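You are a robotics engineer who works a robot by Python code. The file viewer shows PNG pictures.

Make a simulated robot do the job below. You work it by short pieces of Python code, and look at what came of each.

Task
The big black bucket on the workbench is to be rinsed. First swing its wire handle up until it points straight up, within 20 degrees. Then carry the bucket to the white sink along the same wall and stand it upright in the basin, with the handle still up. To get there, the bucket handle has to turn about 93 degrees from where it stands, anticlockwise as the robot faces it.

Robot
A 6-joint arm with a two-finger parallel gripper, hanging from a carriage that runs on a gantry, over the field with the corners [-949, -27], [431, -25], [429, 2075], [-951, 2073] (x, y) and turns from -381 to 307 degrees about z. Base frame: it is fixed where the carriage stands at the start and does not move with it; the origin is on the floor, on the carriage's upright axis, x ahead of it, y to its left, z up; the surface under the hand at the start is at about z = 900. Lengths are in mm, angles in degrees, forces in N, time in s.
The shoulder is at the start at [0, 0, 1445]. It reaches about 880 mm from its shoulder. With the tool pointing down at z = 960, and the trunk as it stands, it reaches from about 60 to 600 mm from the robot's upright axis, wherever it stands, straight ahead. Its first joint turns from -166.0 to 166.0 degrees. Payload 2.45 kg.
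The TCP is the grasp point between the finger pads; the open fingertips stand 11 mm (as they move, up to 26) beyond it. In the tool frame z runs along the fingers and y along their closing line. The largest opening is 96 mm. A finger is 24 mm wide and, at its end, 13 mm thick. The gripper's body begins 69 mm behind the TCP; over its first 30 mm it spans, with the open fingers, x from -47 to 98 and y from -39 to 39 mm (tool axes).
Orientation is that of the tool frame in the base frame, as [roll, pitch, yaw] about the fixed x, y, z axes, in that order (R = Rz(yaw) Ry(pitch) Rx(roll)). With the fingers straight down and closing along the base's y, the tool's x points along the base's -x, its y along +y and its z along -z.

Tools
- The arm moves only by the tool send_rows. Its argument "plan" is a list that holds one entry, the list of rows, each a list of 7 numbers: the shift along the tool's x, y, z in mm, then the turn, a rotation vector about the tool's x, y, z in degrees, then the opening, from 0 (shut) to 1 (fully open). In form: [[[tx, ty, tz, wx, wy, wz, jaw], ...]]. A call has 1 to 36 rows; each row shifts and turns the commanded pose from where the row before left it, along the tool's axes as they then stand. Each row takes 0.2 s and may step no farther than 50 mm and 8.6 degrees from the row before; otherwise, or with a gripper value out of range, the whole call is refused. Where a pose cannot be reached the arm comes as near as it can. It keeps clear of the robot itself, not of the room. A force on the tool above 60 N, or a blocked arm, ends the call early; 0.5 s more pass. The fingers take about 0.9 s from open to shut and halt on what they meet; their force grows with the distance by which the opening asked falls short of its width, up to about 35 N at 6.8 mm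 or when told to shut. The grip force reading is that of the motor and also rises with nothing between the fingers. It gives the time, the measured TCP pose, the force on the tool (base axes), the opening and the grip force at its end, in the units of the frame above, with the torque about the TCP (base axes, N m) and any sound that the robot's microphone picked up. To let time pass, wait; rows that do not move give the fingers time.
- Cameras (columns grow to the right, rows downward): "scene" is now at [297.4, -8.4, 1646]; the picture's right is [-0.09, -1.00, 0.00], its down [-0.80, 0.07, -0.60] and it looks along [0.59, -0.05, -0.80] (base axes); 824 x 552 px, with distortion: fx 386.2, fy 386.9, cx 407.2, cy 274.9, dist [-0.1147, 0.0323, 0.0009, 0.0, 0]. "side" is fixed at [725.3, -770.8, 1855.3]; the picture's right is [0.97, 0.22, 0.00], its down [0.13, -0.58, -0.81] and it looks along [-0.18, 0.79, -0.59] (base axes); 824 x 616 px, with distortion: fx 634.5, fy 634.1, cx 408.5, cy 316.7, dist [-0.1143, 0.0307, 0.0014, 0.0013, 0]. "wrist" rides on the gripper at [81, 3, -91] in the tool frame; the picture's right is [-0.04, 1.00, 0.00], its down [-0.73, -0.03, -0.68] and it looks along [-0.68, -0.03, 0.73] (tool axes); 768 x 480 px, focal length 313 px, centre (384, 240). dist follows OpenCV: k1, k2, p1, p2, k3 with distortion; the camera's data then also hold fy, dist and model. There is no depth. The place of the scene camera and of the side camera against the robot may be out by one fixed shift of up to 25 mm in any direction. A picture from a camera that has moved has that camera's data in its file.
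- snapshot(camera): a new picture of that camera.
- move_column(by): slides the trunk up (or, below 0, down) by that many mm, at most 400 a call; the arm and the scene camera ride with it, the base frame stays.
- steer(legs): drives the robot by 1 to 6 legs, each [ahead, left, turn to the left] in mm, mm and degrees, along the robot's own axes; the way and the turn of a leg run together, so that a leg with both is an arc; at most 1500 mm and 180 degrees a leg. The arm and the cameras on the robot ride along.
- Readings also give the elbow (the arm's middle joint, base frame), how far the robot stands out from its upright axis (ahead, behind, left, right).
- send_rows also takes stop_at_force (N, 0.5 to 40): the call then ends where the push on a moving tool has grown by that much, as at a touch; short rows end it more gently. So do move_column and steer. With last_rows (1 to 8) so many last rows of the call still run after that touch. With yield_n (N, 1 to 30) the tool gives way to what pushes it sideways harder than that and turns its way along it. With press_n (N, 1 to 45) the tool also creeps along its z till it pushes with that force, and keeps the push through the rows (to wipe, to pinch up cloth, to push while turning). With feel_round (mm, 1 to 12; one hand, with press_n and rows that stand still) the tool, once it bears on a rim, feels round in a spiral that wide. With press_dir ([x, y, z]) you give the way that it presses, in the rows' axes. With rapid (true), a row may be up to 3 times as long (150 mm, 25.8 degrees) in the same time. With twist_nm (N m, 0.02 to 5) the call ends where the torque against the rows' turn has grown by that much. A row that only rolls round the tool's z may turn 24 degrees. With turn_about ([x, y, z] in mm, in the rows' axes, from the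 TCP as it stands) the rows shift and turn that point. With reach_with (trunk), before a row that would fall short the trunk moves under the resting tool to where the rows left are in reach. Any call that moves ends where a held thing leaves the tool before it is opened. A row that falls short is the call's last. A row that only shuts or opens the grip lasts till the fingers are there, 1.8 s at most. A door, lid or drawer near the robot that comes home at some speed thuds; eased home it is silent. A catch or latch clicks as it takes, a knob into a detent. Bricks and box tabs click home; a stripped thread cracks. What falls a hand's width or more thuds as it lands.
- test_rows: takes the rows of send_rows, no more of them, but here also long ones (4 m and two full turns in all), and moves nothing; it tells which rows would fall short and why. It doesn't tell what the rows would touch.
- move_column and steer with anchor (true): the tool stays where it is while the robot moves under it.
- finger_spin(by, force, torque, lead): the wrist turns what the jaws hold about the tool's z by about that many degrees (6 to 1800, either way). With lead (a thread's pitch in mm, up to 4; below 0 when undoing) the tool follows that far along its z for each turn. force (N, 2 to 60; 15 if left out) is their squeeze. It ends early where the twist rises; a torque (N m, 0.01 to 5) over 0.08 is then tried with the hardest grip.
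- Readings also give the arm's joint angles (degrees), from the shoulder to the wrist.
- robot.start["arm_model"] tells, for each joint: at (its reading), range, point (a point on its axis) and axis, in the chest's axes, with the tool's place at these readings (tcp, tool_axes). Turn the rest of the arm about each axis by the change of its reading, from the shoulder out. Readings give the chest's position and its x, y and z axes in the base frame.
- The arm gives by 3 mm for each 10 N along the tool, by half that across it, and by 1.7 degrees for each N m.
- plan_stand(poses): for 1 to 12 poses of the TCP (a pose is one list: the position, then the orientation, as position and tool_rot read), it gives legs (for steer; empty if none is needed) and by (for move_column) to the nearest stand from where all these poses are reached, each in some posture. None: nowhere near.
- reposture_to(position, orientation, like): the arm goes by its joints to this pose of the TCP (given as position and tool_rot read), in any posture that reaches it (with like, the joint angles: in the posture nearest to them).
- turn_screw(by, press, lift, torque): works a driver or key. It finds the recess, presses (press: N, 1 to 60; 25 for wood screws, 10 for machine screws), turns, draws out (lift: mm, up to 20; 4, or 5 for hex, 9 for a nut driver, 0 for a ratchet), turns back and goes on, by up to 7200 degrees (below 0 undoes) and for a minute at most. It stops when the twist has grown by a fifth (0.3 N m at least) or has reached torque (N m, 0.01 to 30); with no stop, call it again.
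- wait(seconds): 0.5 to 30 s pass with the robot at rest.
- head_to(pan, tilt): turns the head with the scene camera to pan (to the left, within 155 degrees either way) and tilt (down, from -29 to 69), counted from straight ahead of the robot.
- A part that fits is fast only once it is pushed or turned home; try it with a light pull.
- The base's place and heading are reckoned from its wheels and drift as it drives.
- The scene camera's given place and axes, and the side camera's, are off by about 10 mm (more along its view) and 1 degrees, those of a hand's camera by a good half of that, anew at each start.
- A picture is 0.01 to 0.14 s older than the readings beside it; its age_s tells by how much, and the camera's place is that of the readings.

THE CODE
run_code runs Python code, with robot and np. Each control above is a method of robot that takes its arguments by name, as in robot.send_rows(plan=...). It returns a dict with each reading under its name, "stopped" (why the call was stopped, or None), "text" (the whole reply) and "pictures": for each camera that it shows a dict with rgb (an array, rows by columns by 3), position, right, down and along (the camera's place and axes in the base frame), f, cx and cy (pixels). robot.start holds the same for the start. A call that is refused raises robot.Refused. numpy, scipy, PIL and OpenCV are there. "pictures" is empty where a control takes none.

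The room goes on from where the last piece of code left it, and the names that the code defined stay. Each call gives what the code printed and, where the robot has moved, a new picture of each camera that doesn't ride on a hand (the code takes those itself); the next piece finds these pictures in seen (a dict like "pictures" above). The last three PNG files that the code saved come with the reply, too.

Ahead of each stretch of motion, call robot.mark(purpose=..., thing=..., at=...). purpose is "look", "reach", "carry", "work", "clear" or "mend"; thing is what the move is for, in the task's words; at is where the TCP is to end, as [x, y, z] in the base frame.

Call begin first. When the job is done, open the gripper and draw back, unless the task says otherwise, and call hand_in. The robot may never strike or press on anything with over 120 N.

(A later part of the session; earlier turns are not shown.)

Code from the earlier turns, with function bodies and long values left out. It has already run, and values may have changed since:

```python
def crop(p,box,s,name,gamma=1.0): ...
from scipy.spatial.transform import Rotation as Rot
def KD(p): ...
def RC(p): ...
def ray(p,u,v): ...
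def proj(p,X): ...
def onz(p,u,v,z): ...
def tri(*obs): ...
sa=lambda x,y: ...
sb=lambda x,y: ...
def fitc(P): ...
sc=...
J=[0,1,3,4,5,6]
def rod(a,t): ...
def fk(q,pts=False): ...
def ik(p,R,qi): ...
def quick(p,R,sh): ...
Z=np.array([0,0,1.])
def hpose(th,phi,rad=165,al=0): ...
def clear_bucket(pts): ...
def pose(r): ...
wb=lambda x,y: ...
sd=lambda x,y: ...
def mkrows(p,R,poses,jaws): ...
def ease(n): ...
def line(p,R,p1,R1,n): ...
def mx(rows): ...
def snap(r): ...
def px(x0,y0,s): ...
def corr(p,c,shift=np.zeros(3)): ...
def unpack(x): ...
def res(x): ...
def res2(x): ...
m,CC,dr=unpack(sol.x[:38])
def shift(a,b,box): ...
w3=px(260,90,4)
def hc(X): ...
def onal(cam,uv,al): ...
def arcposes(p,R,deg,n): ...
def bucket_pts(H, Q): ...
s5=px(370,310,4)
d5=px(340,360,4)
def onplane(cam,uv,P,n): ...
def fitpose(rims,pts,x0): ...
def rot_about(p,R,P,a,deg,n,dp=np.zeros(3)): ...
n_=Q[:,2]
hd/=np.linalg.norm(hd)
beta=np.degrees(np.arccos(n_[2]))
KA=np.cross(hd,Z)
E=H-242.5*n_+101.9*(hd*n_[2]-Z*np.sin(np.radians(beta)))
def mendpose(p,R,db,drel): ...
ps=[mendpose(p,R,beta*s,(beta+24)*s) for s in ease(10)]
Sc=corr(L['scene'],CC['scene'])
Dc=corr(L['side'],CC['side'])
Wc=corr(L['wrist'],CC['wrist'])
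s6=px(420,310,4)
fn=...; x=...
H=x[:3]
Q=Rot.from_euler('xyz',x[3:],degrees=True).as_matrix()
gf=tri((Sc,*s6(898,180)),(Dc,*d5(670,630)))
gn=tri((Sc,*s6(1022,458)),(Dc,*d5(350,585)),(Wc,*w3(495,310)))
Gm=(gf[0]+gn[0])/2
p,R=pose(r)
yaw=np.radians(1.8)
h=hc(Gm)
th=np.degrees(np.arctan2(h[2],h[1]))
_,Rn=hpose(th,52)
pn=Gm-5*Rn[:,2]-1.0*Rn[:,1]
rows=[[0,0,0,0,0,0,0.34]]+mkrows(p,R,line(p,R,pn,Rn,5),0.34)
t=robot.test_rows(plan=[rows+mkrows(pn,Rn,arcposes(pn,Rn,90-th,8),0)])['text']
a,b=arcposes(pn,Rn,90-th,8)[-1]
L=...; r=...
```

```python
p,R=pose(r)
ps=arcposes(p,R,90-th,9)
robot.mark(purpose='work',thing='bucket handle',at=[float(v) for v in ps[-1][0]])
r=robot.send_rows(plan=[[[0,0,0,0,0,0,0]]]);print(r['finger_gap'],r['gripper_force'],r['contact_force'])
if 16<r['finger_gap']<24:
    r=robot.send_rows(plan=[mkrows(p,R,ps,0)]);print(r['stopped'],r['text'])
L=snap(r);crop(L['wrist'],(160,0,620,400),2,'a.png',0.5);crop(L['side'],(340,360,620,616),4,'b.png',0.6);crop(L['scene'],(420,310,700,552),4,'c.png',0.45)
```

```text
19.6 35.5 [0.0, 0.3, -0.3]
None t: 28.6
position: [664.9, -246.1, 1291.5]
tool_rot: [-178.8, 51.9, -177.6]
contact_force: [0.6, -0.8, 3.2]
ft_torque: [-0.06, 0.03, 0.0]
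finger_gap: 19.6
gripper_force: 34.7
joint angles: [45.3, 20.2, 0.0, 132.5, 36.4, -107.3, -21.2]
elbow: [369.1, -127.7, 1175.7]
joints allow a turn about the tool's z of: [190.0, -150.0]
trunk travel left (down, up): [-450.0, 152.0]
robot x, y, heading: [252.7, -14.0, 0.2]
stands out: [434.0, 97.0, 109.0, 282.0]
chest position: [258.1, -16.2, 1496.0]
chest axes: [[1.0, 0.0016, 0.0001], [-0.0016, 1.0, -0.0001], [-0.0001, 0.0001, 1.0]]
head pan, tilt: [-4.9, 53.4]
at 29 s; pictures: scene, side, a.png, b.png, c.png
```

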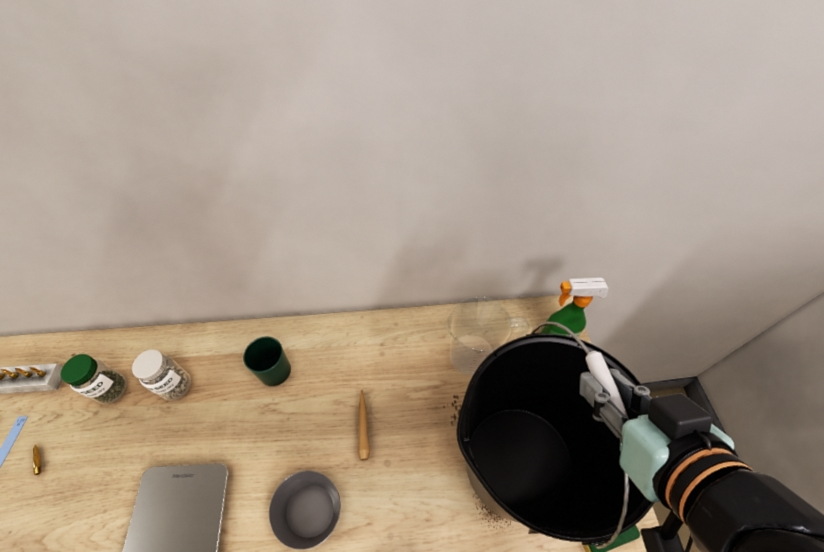

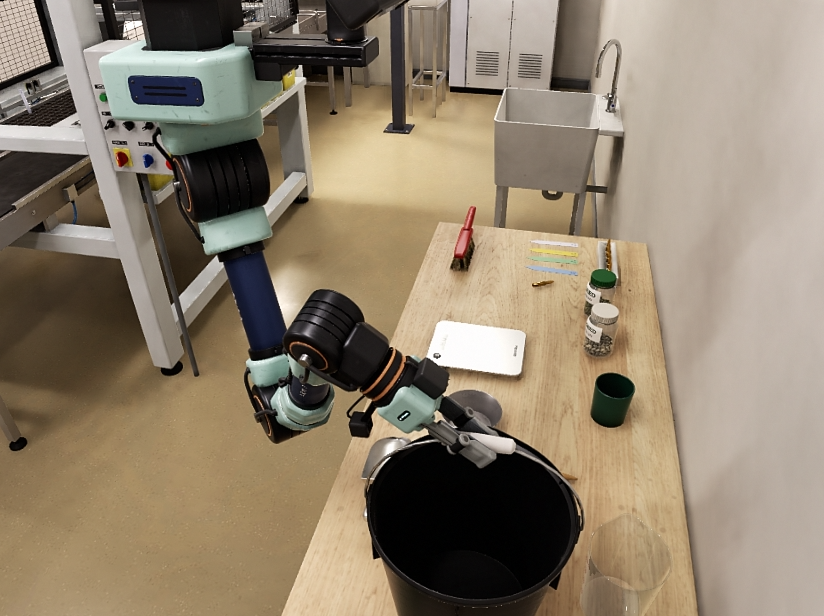

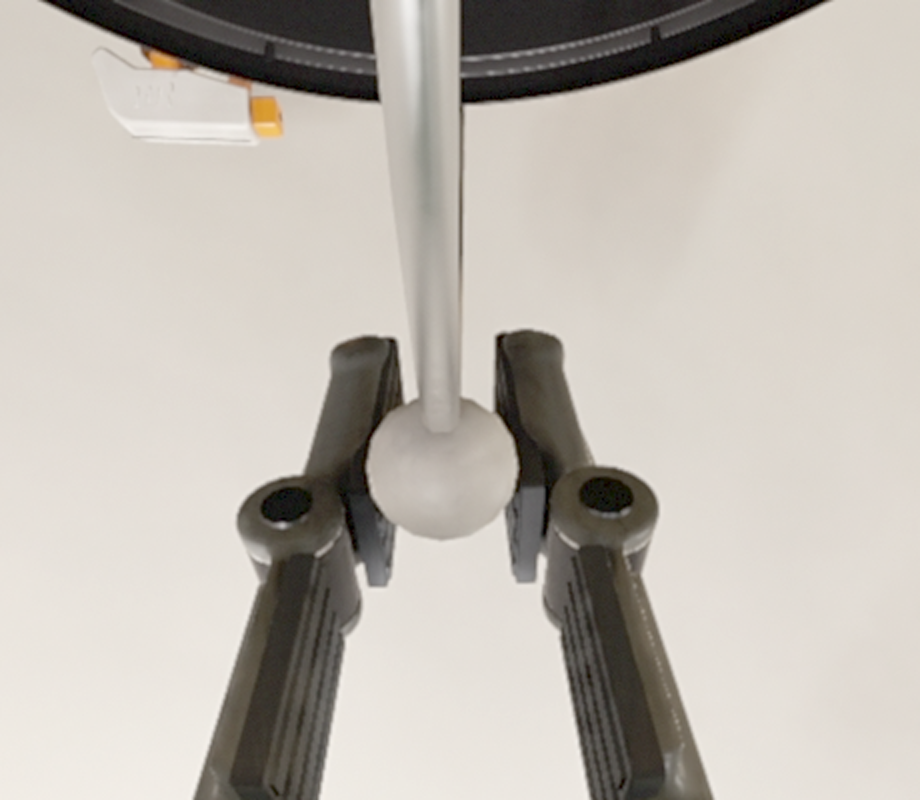

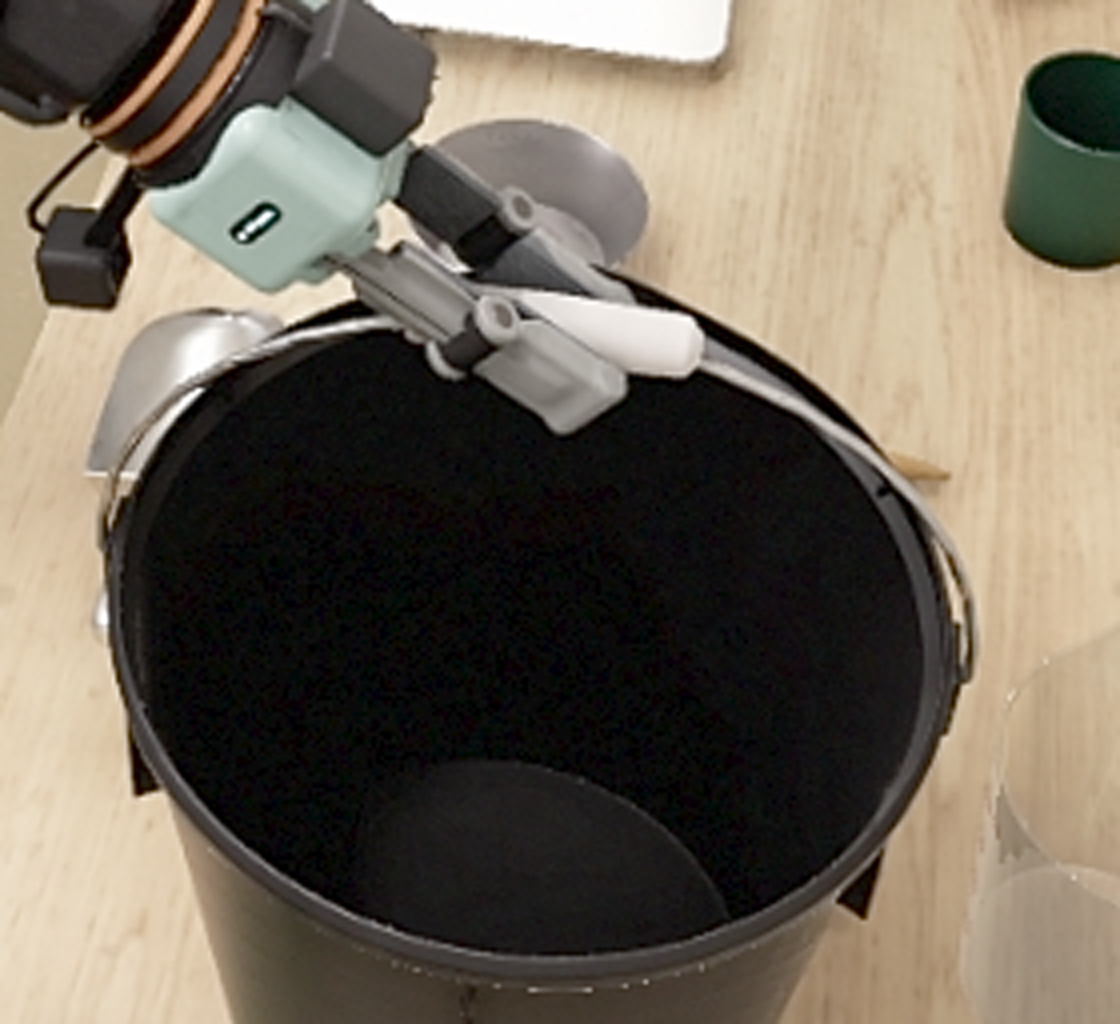

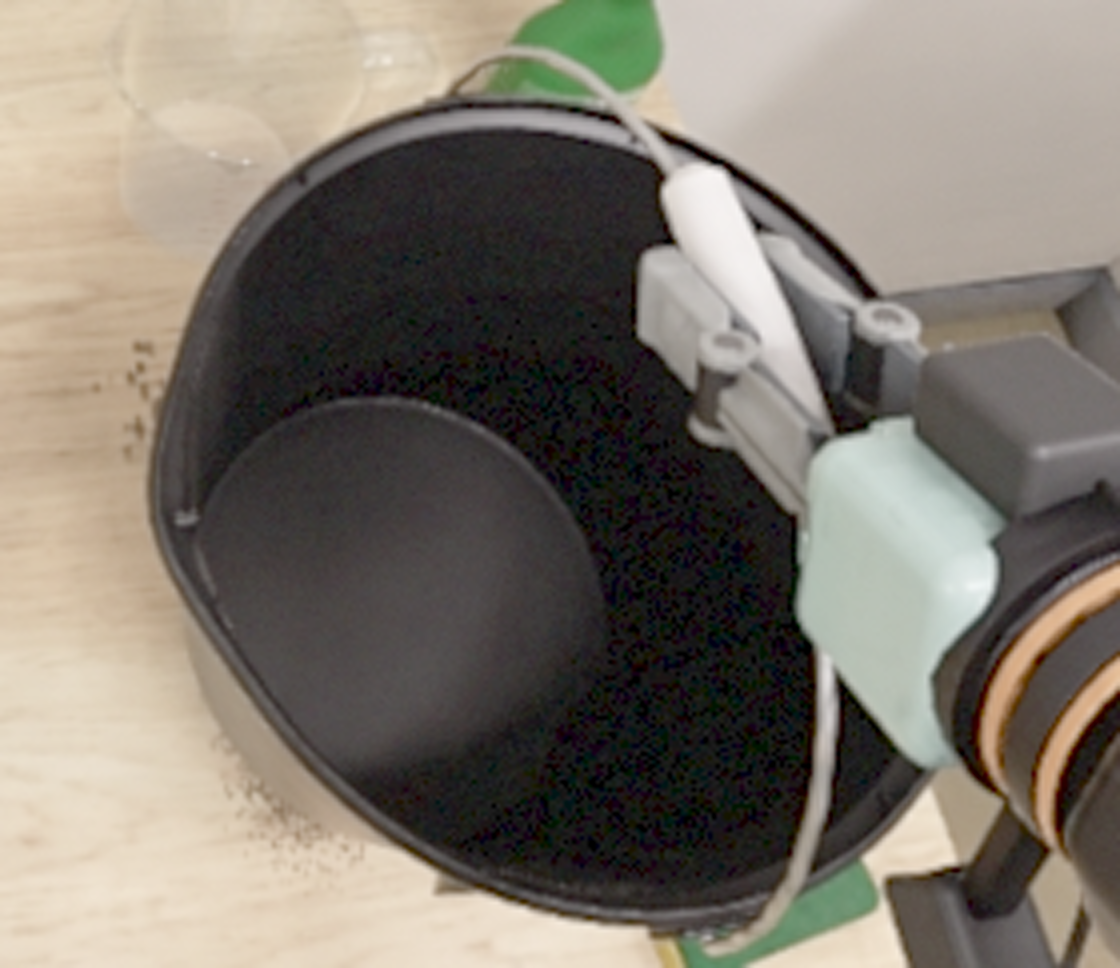

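```python
robot.mark(purpose='carry',thing='bucket',at=[665.,-246.,1422.])
r=robot.move_column(by=130);print(r['stopped'],r['position'],r['contact_force'],r['ft_torque'],r['finger_gap'])
L=snap(r);crop(L['scene'],(420,310,700,552),4,'c.png',0.45)
robot.mark(purpose='look',thing='sink',at=[float(v) for v in r['position']])
r=robot.head_to(pan=60,tilt=52);print(r['text'])
L=snap(r);crop(L['wrist'],(160,0,620,400),2,'a.png',0.5);print(L['scene']['position'])
```

```text
None [664.2, -246.3, 1419.9] [0.7, 0.3, -4.2] [0.0, 0.0, -0.01] 19.6
t: 32.4
position: [664.2, -246.3, 1420.3]
tool_rot: [-179.2, 51.9, -177.8]
contact_force: [0.2, 0.9, -4.1]
ft_torque: [0.01, 0.01, -0.02]
finger_gap: 19.6
gripper_force: 35.1
joint angles: [45.4, 20.1, 0.0, 132.3, 36.6, -107.1, -21.3]
elbow: [367.7, -123.3, 1306.9]
trunk travel left (down, up): [-580.0, 22.0]
robot x, y, heading: [252.7, -14.0, 0.2]
stands out: [434.0, 97.0, 129.0, 283.0]
chest position: [258.2, -14.4, 1625.9]
chest axes: [[1.0, 0.0017, -0.0002], [-0.0017, 1.0, 0.0001], [0.0002, -0.0001, 1.0]]
head pan, tilt: [60.0, 52.0]
[ 508.3   71.2 1828.4]
at 32 s; pictures: scene, side, c.png, a.png
```

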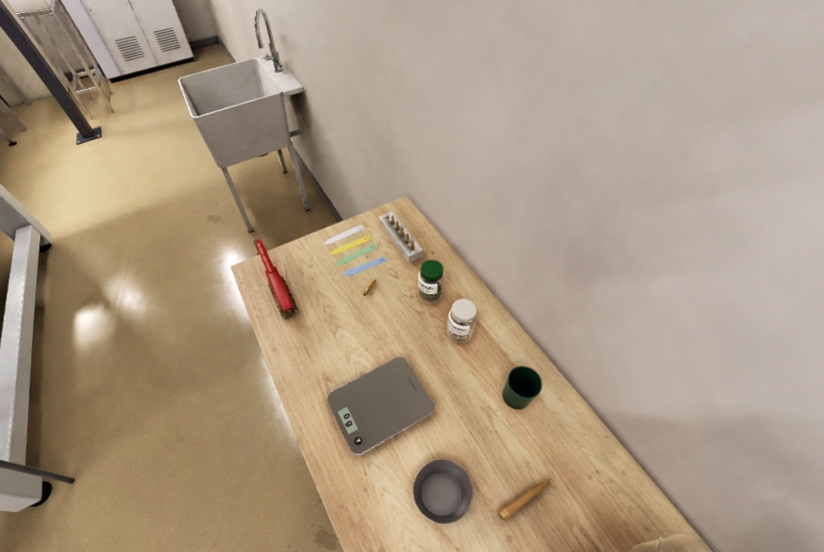

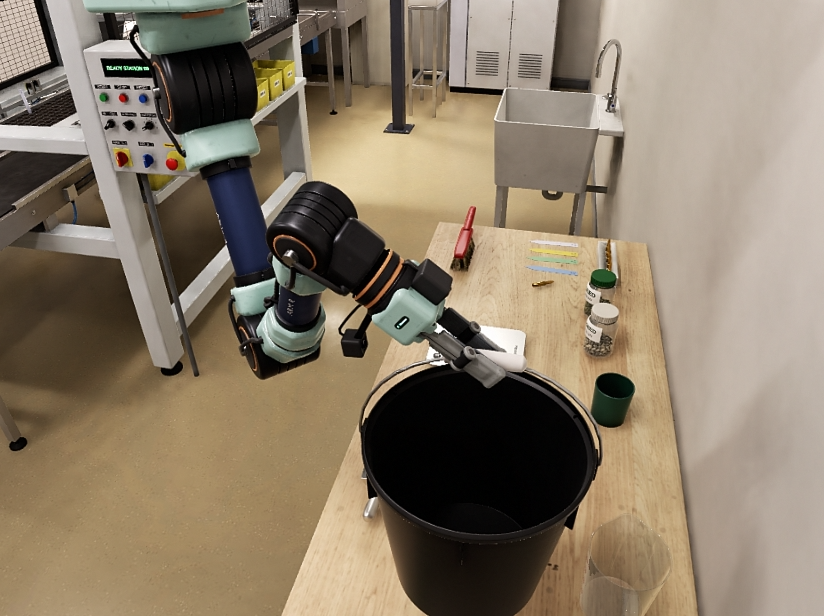

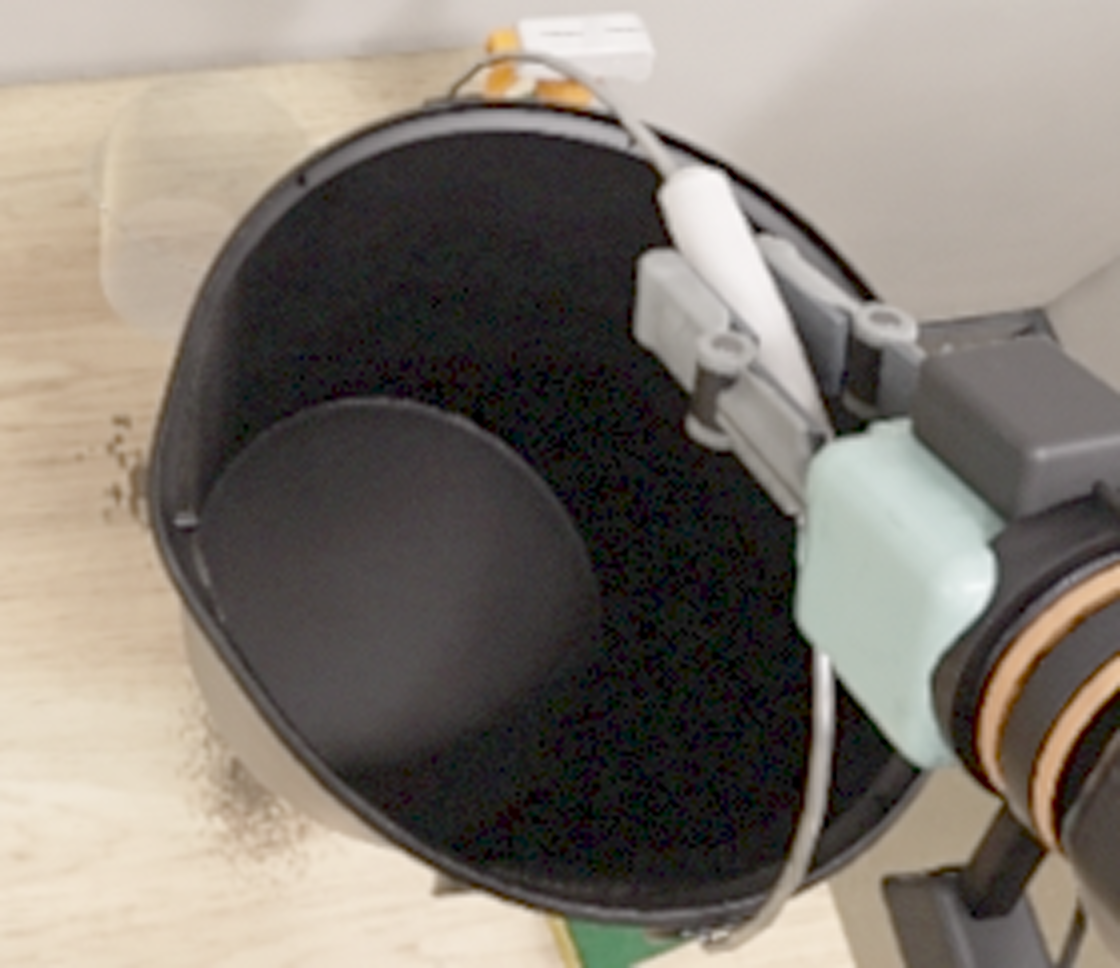

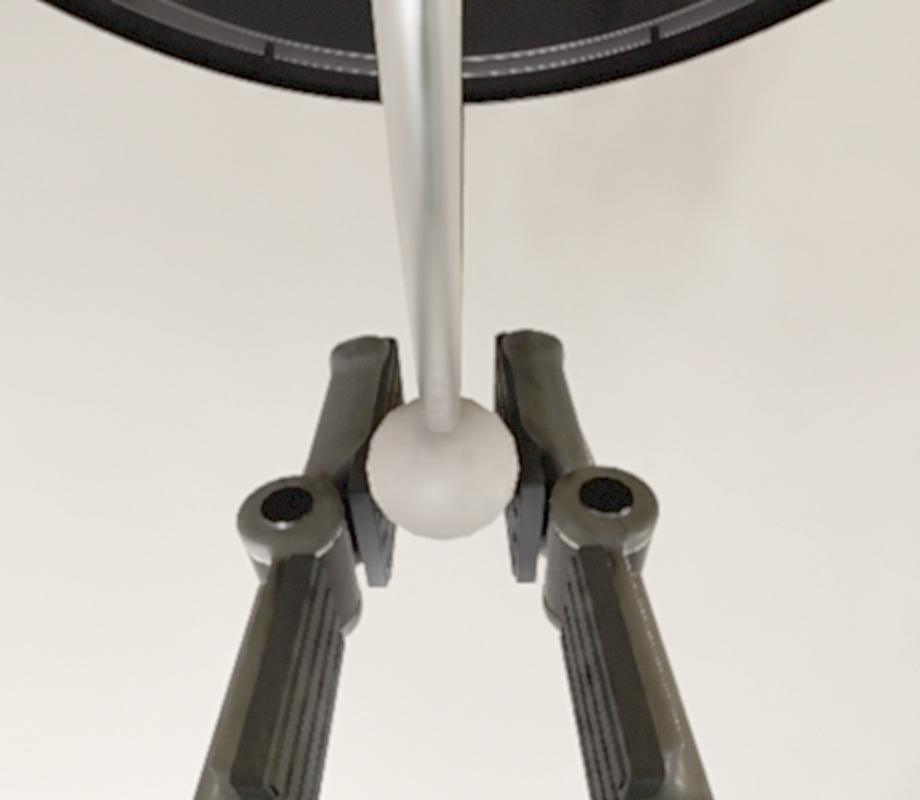

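```python
Sc=corr(L['scene'],CC['scene']);Dc=corr(L['side'],CC['side']);Sfar=Sc
for nm,a,b in [('near front',(193,117),sc(120,502)),('far front',(179,79),sc(175,340)),('far back',(255,58),sc(635,372)),('near back',(283,93),sc(645,545)),('tap tip',(260,47),sc(640,287)),('brush tip',(258,242),(472,208)),('brush',(288,310),(460,256)),('corner',(232,266),(439,222)),('corner',(408,196),(646,242)),('jar',(464,309),(605,311)),('tub low',(218,166),sc(127,825))]:
    print(nm,tri((Sc,*a),(Dc,*b)))
print('feet',onz(Sc,251,232,0),onz(Sc,307,210,0),onz(Sc,285,173,0))
print('conveyor foot',onz(Sc,47,492,0),onz(Sc,47,247,0))
```

```text
near front (array([ 442.5, 2104. ,  879. ]), [0.4, 0.4])
far front (array([ 442.8, 2593.9,  890.7]), [1.2, 1.2])
far back (array([ 917.6, 2709.1,  855.9]), [5.4, 5.4])
near back (array([ 908.8, 2066.5,  887.3]), [5.4, 5.4])
tap tip (array([ 886. , 2262.1, 1064. ]), [2.0, 2.0])
brush tip (array([499.2, 964.1, 988.8]), [1.8, 1.8])
brush (array([502.2, 696.8, 975.7]), [5.5, 5.5])
corner (array([397.2, 977.8, 923.3]), [1.4, 1.4])
corner (array([1020.2,  963.9,  936.6]), [1.5, 1.5])
jar (array([ 872.8,  438.6, 1031.9]), [1.0, 1.0])
tub low (array([ 457.7, 2214.1,  508. ]), [3.6, 3.6])
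feet [ 474.5 2145.6    0. ] [ 882.8 2149.1    0. ] [ 883.2 2644.2    0. ]
conveyor foot [-819.7 1049.1    0. ] [-869.9 2802.1    0. ]
at 32 s; pictures: none, as the robot has not moved
```

```python
robot.mark(purpose='carry',thing='bucket',at=[640.,1814.,1420.])
r=robot.steer(legs=[[0,1400,0],[-20,660,0]]);print(r['stopped'],r['text'])
L=snap(r);crop(L['wrist'],(0,0,768,480),1,'a.png',0.6);crop(L['side'],(450,0,660,250),4,'b.png',0.8)
```

```text
None t: 42.7
position: [633.4, 1813.2, 1421.0]
tool_rot: [-179.2, 51.9, -177.6]
contact_force: [0.3, -0.6, -2.9]
ft_torque: [-0.02, 0.05, 0.0]
finger_gap: 19.6
gripper_force: 35.2
joint angles: [45.4, 20.1, 0.0, 132.3, 36.6, -107.1, -21.3]
elbow: [337.9, 1934.1, 1303.2]
trunk travel left (down, up): [-580.0, 22.0]
robot x, y, heading: [228.6, 2043.6, 0.5]
stands out: [434.0, 98.0, 129.0, 283.0]
chest position: [227.2, 2041.1, 1626.3]
chest axes: [[1.0, 0.0046, -0.0002], [-0.0046, 1.0, 0.0], [0.0002, 0.0, 1.0]]
head pan, tilt: [60.0, 52.0]
at 43 s; pictures: scene, side, a.png, b.png
```

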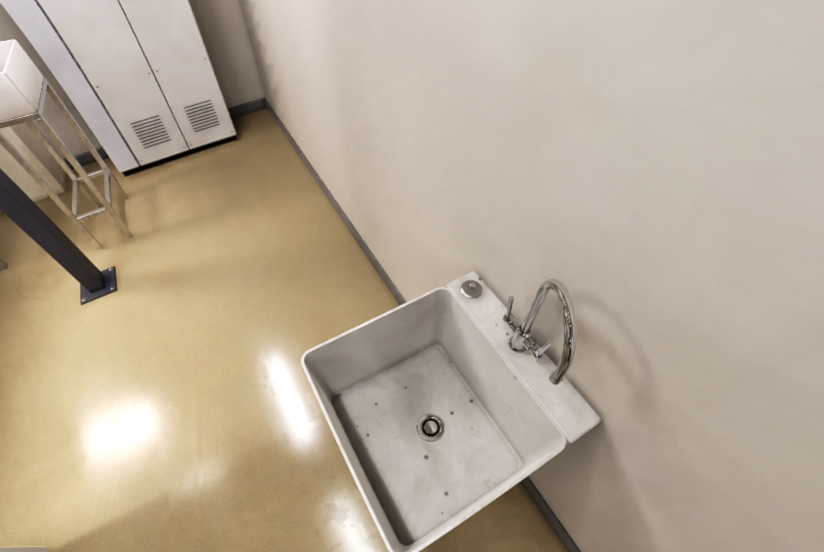

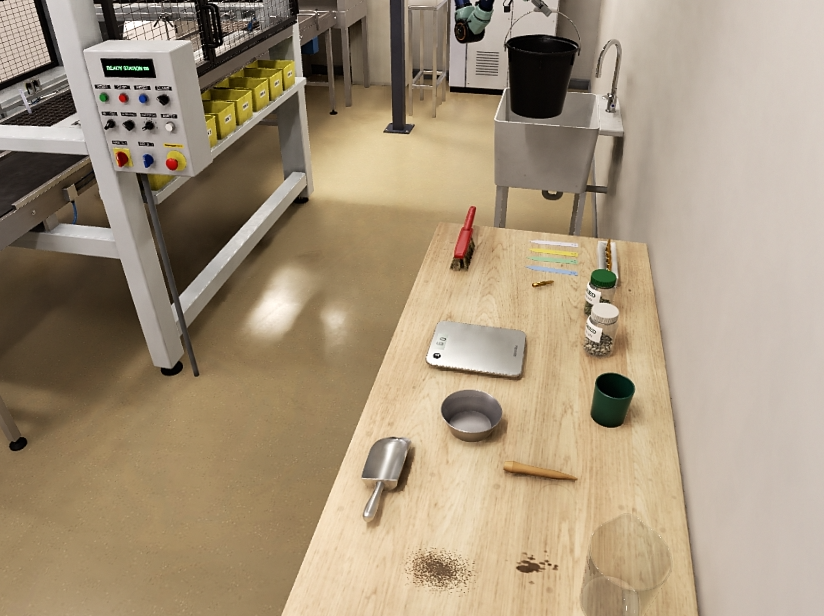

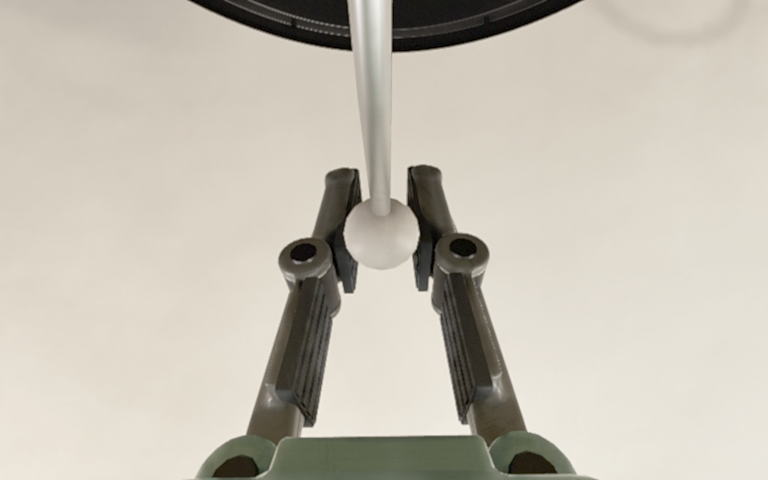

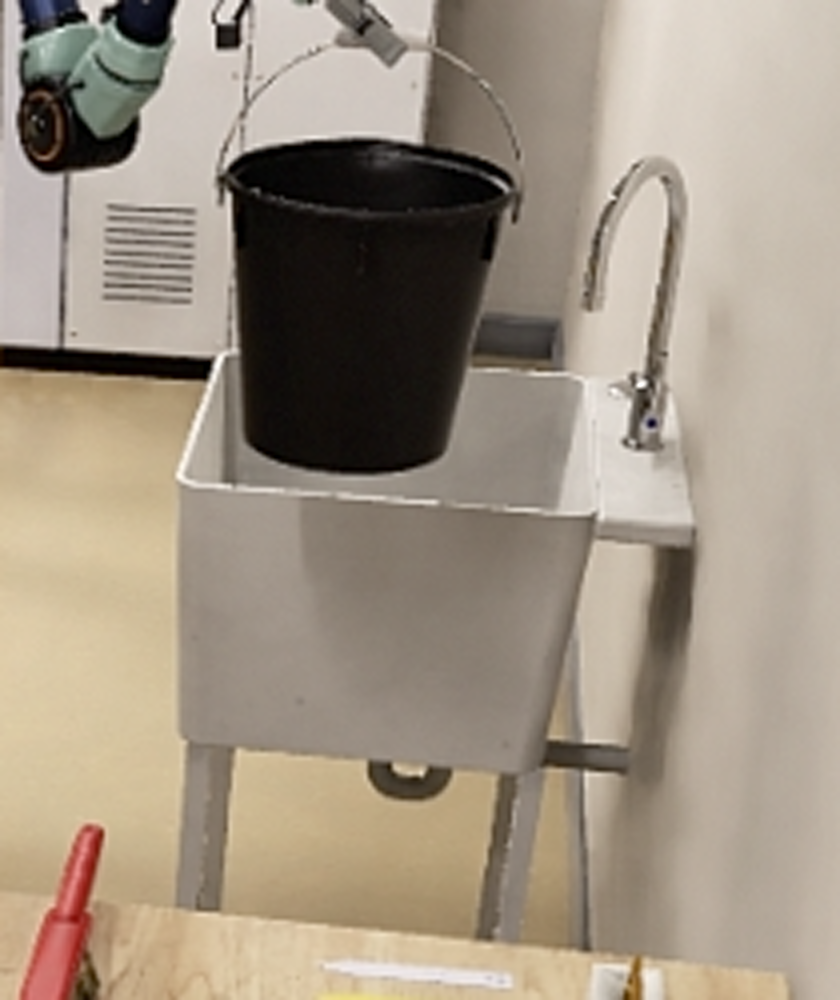

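```python
Sc=corr(L['scene'],CC['scene']);Snear=Sc
for nm,a,b,c in [('far front',(302,356),sc(175,340),(179,79)),('far back',(444,286),sc(635,372),(255,58)),('near back',(567,443),sc(645,545),(283,93)),('tap tip',(554,381),sc(640,287),(260,47)),('tap base',(516,345),sc(703,457),(278,71))]:
    print(nm,tri((Sc,*a),(Dc,*b)),tri((Sc,*a),(Sfar,*c)))
zr=865
print([onz(Sc,*q,zr) for q in [(302,356),(444,286),(567,443),(390,549),(418,550)]])
for z in [500,520,540,560]: print(z,[onz(Sc,*q,z) for q in [(431,427),(333,398),(439,343),(523,465),(410,545)]])
o,d=ray(Dc,*sc(350,845));print([o+d*(y-o[1])/d[1] for y in (2150,2170,2190)])
crop(L['scene'],(290,260,620,552),3,'a.png',0.9)
```

```text
far front (array([ 442.2, 2668.9,  870.1]), [4.3, 4.3]) (array([ 443.1, 2675.1,  860.1]), [3.2, 3.2])
far back (array([ 915.4, 2675.4,  868. ]), [4.0, 4.0]) (array([ 910.7, 2675.6,  864.6]), [1.8, 1.8])
near back (array([ 914.9, 2131.6,  868.3]), [2.4, 2.4]) (array([ 918.8, 2131.5,  852.9]), [0.6, 0.6])
tap tip (array([ 884. , 2238.3, 1070.8]), [2.0, 2.0]) (array([ 881.2, 2238. , 1070.9]), [0.5, 0.5])
tap base (array([ 976.2, 2403.8,  868.5]), [2.9, 2.9]) (array([ 976.4, 2405.4,  860.5]), [0.7, 0.7])
[array([ 446.4, 2672.3,  865. ]), array([ 912.5, 2675.8,  865. ]), array([ 913.8, 2131.4,  865. ]), array([ 441.9, 2158.7,  865. ]), array([ 492. , 2127.8,  865. ])]
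500 [array([ 721. , 2414.3,  500. ]), array([ 474. , 2672.5,  500. ]), array([ 915.9, 2668.9,  500. ]), array([ 911.6, 2157.5,  500. ]), array([ 485.8, 2150.8,  500. ])]
520 [array([ 717.2, 2410. ,  520. ]), array([ 474. , 2664.2,  520. ]), array([ 909.2, 2660.7,  520. ]), array([ 904.9, 2157. ,  520. ]), array([ 485.6, 2150.5,  520. ])]
540 [array([ 713.4, 2405.6,  540. ]), array([ 474. , 2655.9,  540. ]), array([ 902.4, 2652.5,  540. ]), array([ 898.3, 2156.5,  540. ]), array([ 485.4, 2150.1,  540. ])]
560 [array([ 709.7, 2401.3,  560. ]), array([ 474. , 2647.7,  560. ]), array([ 895.7, 2644.3,  560. ]), array([ 891.6, 2156.1,  560. ]), array([ 485.2, 2149.7,  560. ])]
[array([ 684.3, 2150. ,  539.5]), array([ 684.2, 2170. ,  530.5]), array([ 684. , 2190. ,  521.5])]
at 43 s; pictures: a.png
```

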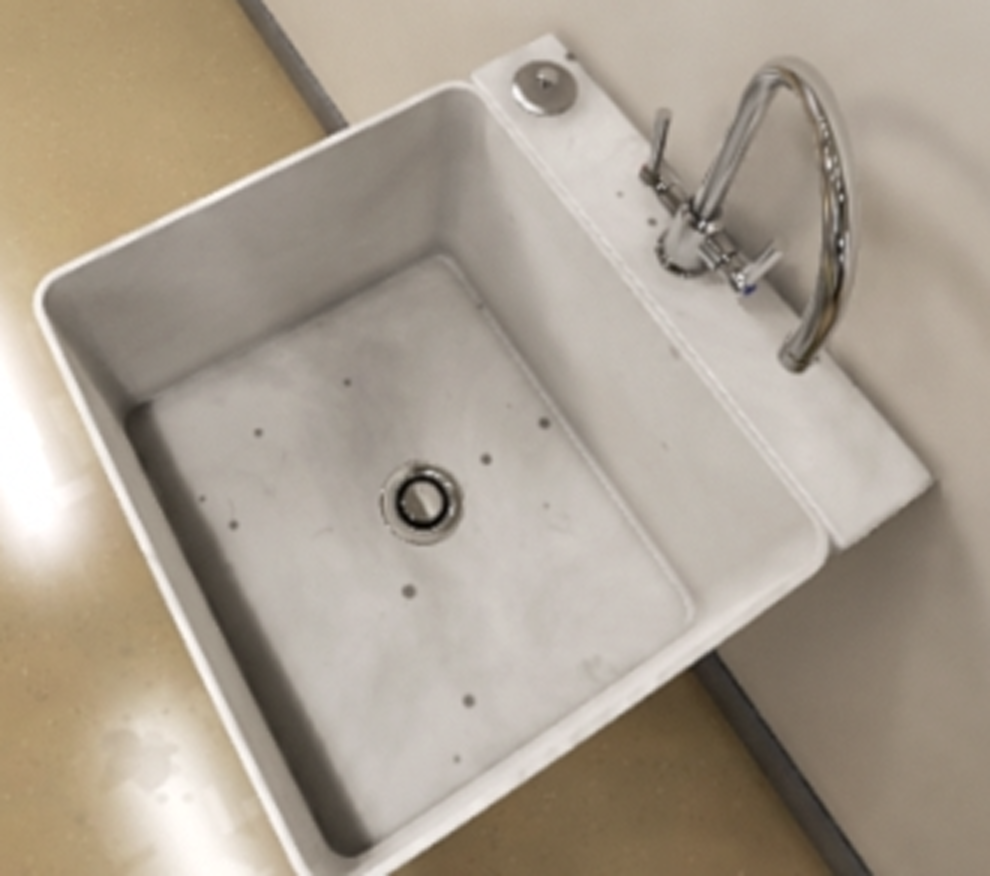

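```python
Wc=corr(L['wrist'],CC['wrist']);p,R=pose(r)
g=L['wrist']['rgb'].astype(float).mean(2)
for v in [5,20,40,100,150,190]: print(v,np.round(g[v,340:400]).astype(int).tolist())
crop(L['wrist'],(270,0,510,280),4,'a.png',0.5)
```

```text
5 [6, 6, 5, 6, 6, 4, 2, 26, 83, 134, 141, 137, 140, 145, 156, 174, 198, 216, 222, 212, 196, 179, 159, 142, 132, 127, 130, 139, 151, 163, 176, 186, 195, 204, 212, 217, 224, 227, 227, 220, 209, 202, 193, 186, 178, 169, 163, 160, 159, 162, 157, 95, 25, 2, 6, 6, 6, 4, 5, 5]
20 [6, 6, 5, 6, 7, 6, 5, 3, 11, 69, 126, 139, 139, 141, 146, 153, 168, 186, 203, 208, 197, 182, 166, 149, 136, 127, 125, 130, 138, 149, 159, 167, 177, 186, 195, 200, 207, 212, 214, 213, 201, 191, 185, 179, 174, 168, 164, 160, 160, 163, 157, 97, 24, 1, 4, 5, 6, 6, 5, 5]
40 [6, 4, 4, 5, 4, 4, 4, 4, 3, 2, 14, 85, 144, 146, 140, 140, 146, 153, 166, 180, 188, 184, 169, 153, 141, 129, 122, 120, 124, 129, 138, 147, 158, 166, 174, 181, 187, 192, 197, 197, 188, 177, 170, 171, 166, 164, 161, 161, 160, 165, 160, 97, 27, 1, 3, 4, 4, 4, 3, 3]
100 [175, 175, 175, 175, 175, 175, 175, 174, 174, 173, 174, 174, 174, 174, 175, 176, 176, 166, 138, 130, 132, 133, 134, 137, 134, 128, 120, 115, 110, 105, 100, 100, 100, 104, 109, 112, 119, 125, 131, 134, 139, 142, 145, 148, 151, 155, 157, 157, 157, 156, 148, 148, 172, 178, 176, 175, 177, 175, 176, 177]
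150 [181, 180, 181, 181, 181, 180, 181, 180, 182, 182, 181, 182, 181, 181, 181, 180, 180, 182, 182, 182, 182, 184, 186, 178, 145, 131, 126, 118, 108, 99, 90, 88, 87, 91, 97, 104, 111, 116, 121, 125, 125, 125, 125, 123, 125, 128, 135, 141, 145, 145, 149, 174, 182, 183, 181, 181, 181, 182, 183, 182]
190 [19, 20, 20, 19, 21, 20, 19, 23, 23, 16, 7, 6, 8, 12, 21, 19, 14, 16, 21, 11, 53, 127, 184, 189, 186, 184, 185, 187, 170, 113, 78, 78, 84, 92, 102, 108, 115, 120, 126, 127, 131, 130, 130, 129, 123, 117, 110, 107, 105, 113, 148, 186, 193, 188, 186, 187, 186, 186, 186, 187]
at 43 s; pictures: a.png
```

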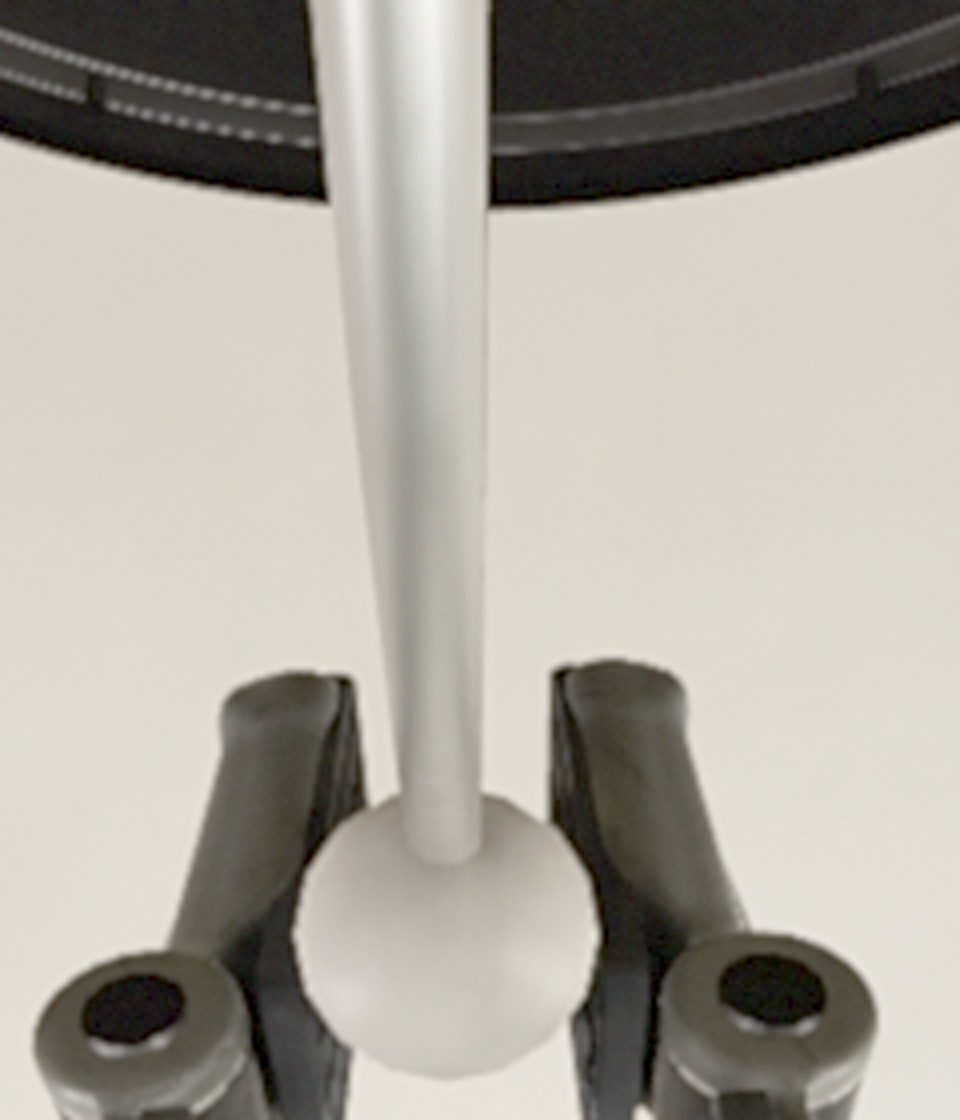

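```python
pts=[]
for v,a,b in [(5,347.9,391.2),(20,349,391.2),(40,350.9,391.2),(100,357.4,391),(150,363.7,390.3),(190,368.6,389.8)]:
    dep=5.0*Wc['f']/(b-a);o,d=ray(Wc,(a+b)/2,v);pts.append(o+d*dep/(d@Wc['along']))
Gc=p+5*R[:,2];zrim=Gc[2]-144.3+12
wn=px(270,0,4)
n1=onz(Wc,*wn(94,92),zrim);n2=onz(Wc,*wn(866,80),zrim);print(n1-Gc,n2-Gc,np.linalg.norm(n1-n2))
pts.append((n1+n2)/2);pts=np.array(pts)-Gc;print(pts)
co=np.linalg.lstsq(np.c_[np.ones(len(pts)),pts[:,0],pts[:,2]],pts[:,1],rcond=None)[0];print(co[0],'yaw',np.degrees(co[1]),'lean to +y',np.degrees(co[2]))
print('tool y',R[:,1]*100)
Rt=Rot.from_euler('xyz',[180,52,180+30],degrees=True).as_matrix();pt=np.array([676,2400,1330.])
ps=line(p,R,pt,Rt,20);rows=mkrows(p,R,ps,0);print(mx(rows),robot.test_rows(plan=[rows])['text'])
q=np.array(r['joint angles'])[J];ch=np.array(r['chest position'])
for a,b in ps[1::3]:
    q,e=ik(a-ch,b,q);print(a,q,round(e,1),fk(q,True)[2]+ch)
for dz in [250,300,330]:
    q2,e=ik(pt-[0,0,395]-ch+[0,0,dz],Rt,q);print(dz,q2,e,fk(q2,True)[2]+ch-[0,0,dz])
```

```text
[ 110.2  -58.5 -132.3] [ 112.5   72.1 -132.3] 130.60214195919414
[[ -75.1   -2.6  -30. ]
 [ -74.3   -2.6  -28.9]
 [ -72.7   -2.6  -27.5]
 [ -65.4   -2.5  -22.7]
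 [ -53.6   -2.5  -17.6]
 [ -39.3   -2.4  -11. ]
 [ 111.4    6.8 -132.3]]
-1.7781025259978318 yaw 1.563976656901695 lean to +y -2.40571650960595
tool y [-3.1 99.9 -0.9]
(np.float64(35.02001405029767), np.float64(1.6608455601517451)) every row is in reach
[ 635.1 1836.2 1417.4] [  42.3   18.   134.7   35.4 -107.   -20.4] 0.0 [ 333.7 1944.3 1300.8]
[ 642.2 1934.  1402.3] [  28.1   10.9  141.8   28.1 -104.7  -16.4] 0.0 [ 317.7 1992.8 1285.5]
[ 649.7 2037.6 1386.2] [  9.2   5.8 144.2  17.  -99.7 -11.1] 0.0 [ 298.2 2029.6 1277.8]
[ 657.2 2141.1 1370.1] [-10.3   4.8 140.8   5.6 -93.8  -4.3] 0.0 [ 292.1 2052.9 1276.6]
[ 664.7 2244.7 1354.1] [-26.4   8.  132.1  -3.1 -88.2   2.4] 0.0 [ 303.7 2079.  1280.8]
[ 672.2 2348.2 1338. ] [-38.   14.2 119.2  -8.3 -82.    7.6] 0.0 [ 323.5 2116.3 1292.1]
[ 676. 2400. 1330.] [-42.4  18.2 111.3  -9.9 -78.3   9.7] 0.0 [ 334.3 2138.9 1301.3]
250 [-42.4  10.3  93.5 -12.2 -53.1  15.1] 1.414213445650691e-06 [ 300.3 2107.8 1034.5]
300 [-42.4  11.9 100.9 -11.  -61.9  13. ] 1.4142134326756057e-06 [ 307.3 2114.2  987.4]
330 [-42.4  13.4 104.7 -10.6 -67.1  11.8] 1.4142135006873905e-06 [ 314.  2120.3  960.4]
at 43 s; pictures: scene, side
```

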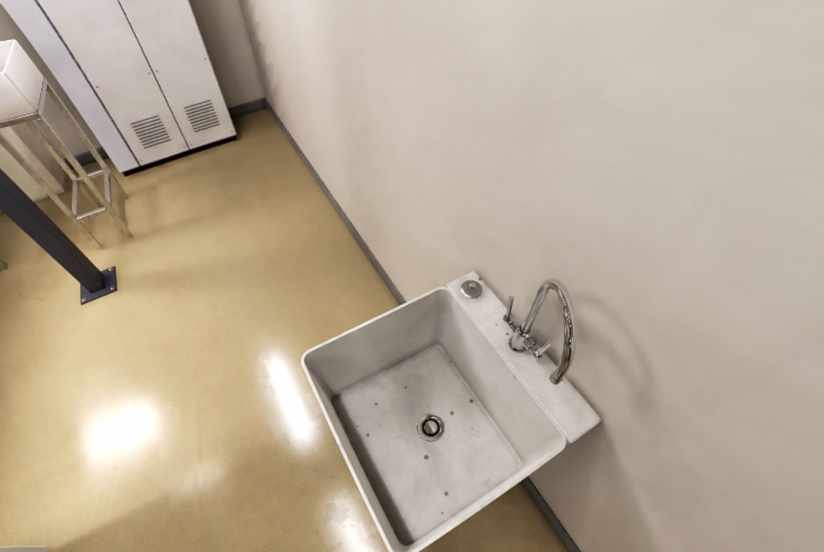

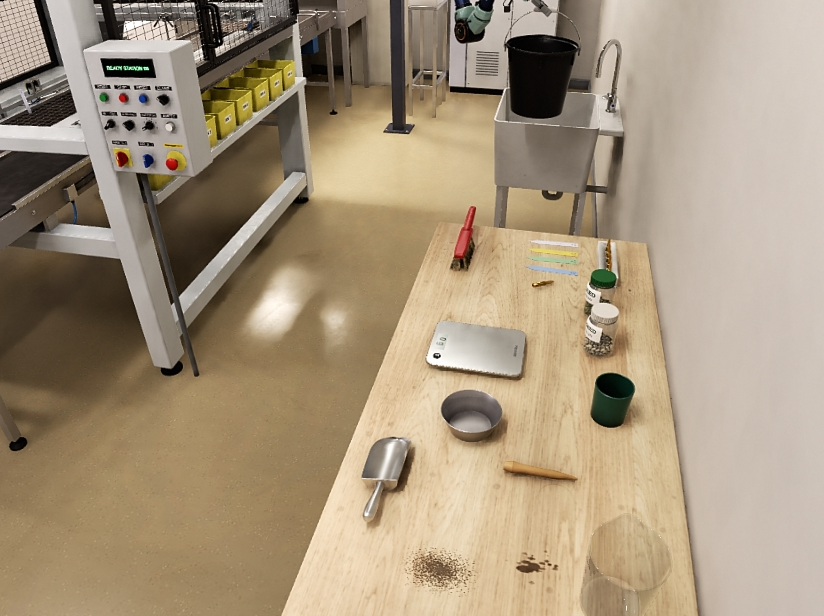

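```python
Rt=rod(Z,np.radians(28))@rod(np.array([-1.,0,0]),np.radians(2.3))@R
pt=np.array([674,2400,1330.])
rows=mkrows(p,R,line(p,R,pt,Rt,20),0)
t=robot.test_rows(plan=[rows])['text'];print(t)
if 'every row' in t:
    robot.mark(purpose='carry',thing='bucket',at=[674.,2400.,938.])
    r=robot.send_rows(plan=[rows]);print(r['stopped'],r['text'])
    L=snap(r);crop(L['wrist'],(0,0,768,480),1,'a.png',0.6);crop(L['side'],(450,0,660,250),4,'b.png',0.8)
```

```text
every row is in reach
None t: 47.0
position: [676.1, 2398.9, 1328.6]
tool_rot: [-175.6, 51.8, -147.0]
contact_force: [-0.5, -0.7, -3.9]
ft_torque: [-0.05, 0.06, -0.01]
finger_gap: 19.6
gripper_force: 35.0
joint angles: [-42.9, 18.3, 0.0, 111.2, -12.5, -78.9, 8.9]
elbow: [334.1, 2140.5, 1298.4]
joints allow a turn about the tool's z of: [160.0, -180.0]
trunk travel left (down, up): [-580.0, 22.0]
robot x, y, heading: [228.5, 2043.9, 0.5]
stands out: [485.0, 97.0, 387.0, 97.0]
chest position: [227.2, 2041.3, 1626.3]
chest axes: [[1.0, 0.0046, -0.0002], [-0.0046, 1.0, -0.0002], [0.0002, 0.0002, 1.0]]
head pan, tilt: [60.0, 52.0]
at 47 s; pictures: scene, side, a.png, b.png
```

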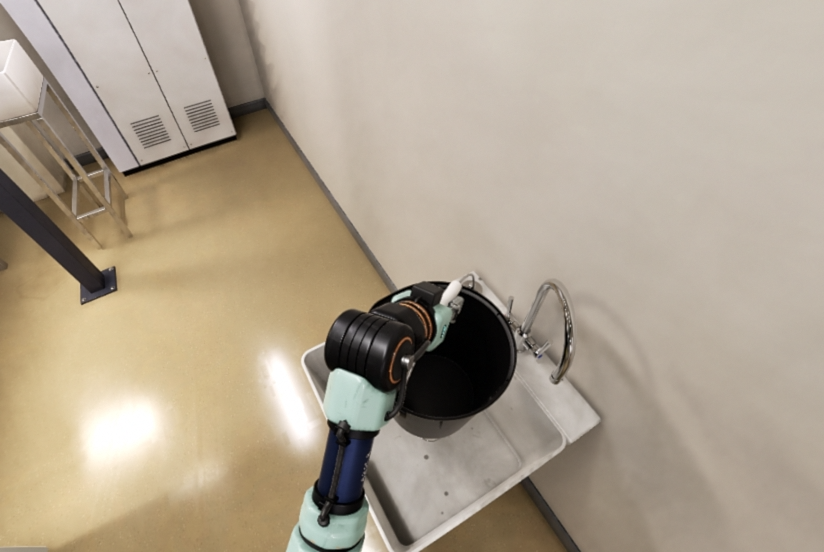

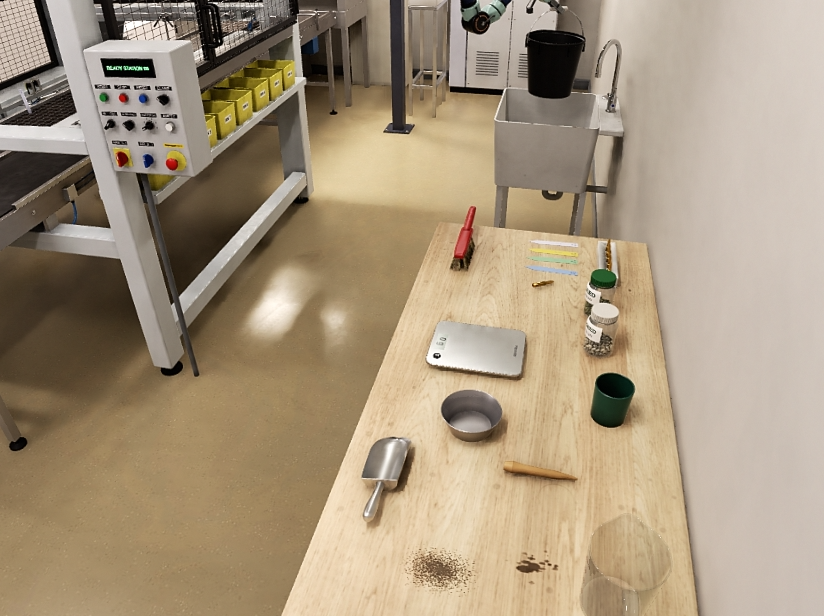

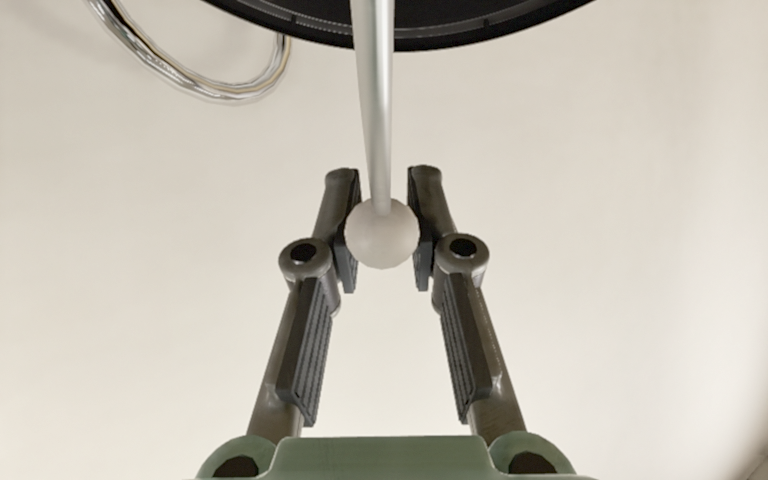

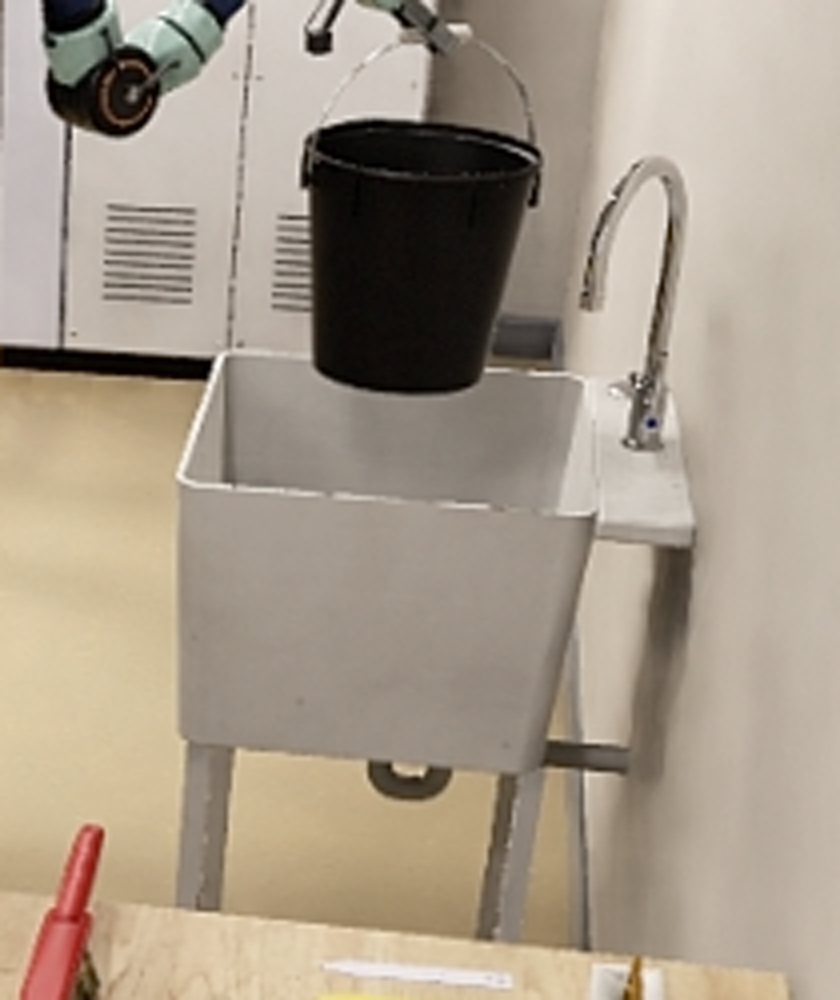

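```python
r=robot.move_column(by=-330);print(r['stopped'],r['text'])
L=snap(r);crop(L['wrist'],(270,0,510,280),4,'a.png',0.5);crop(L['side'],(430,0,660,220),4,'b.png',0.8)
```

```text
None t: 51.6
position: [675.7, 2398.9, 1000.6]
tool_rot: [-175.5, 51.8, -146.8]
contact_force: [-0.3, -0.8, -4.3]
ft_torque: [-0.05, 0.0, 0.0]
finger_gap: 19.6
gripper_force: 35.0
joint angles: [-43.0, 18.4, 0.0, 111.3, -12.6, -79.2, 8.7]
elbow: [334.8, 2139.6, 972.1]
trunk travel left (down, up): [-250.0, 352.0]
robot x, y, heading: [228.5, 2043.9, 0.5]
stands out: [485.0, 97.0, 387.0, 97.0]
chest position: [227.6, 2042.1, 1295.4]
chest axes: [[1.0, 0.0046, -0.0001], [-0.0046, 1.0, -0.0001], [0.0001, 0.0001, 1.0]]
head pan, tilt: [60.0, 52.0]
at 52 s; pictures: scene, side, a.png, b.png
```

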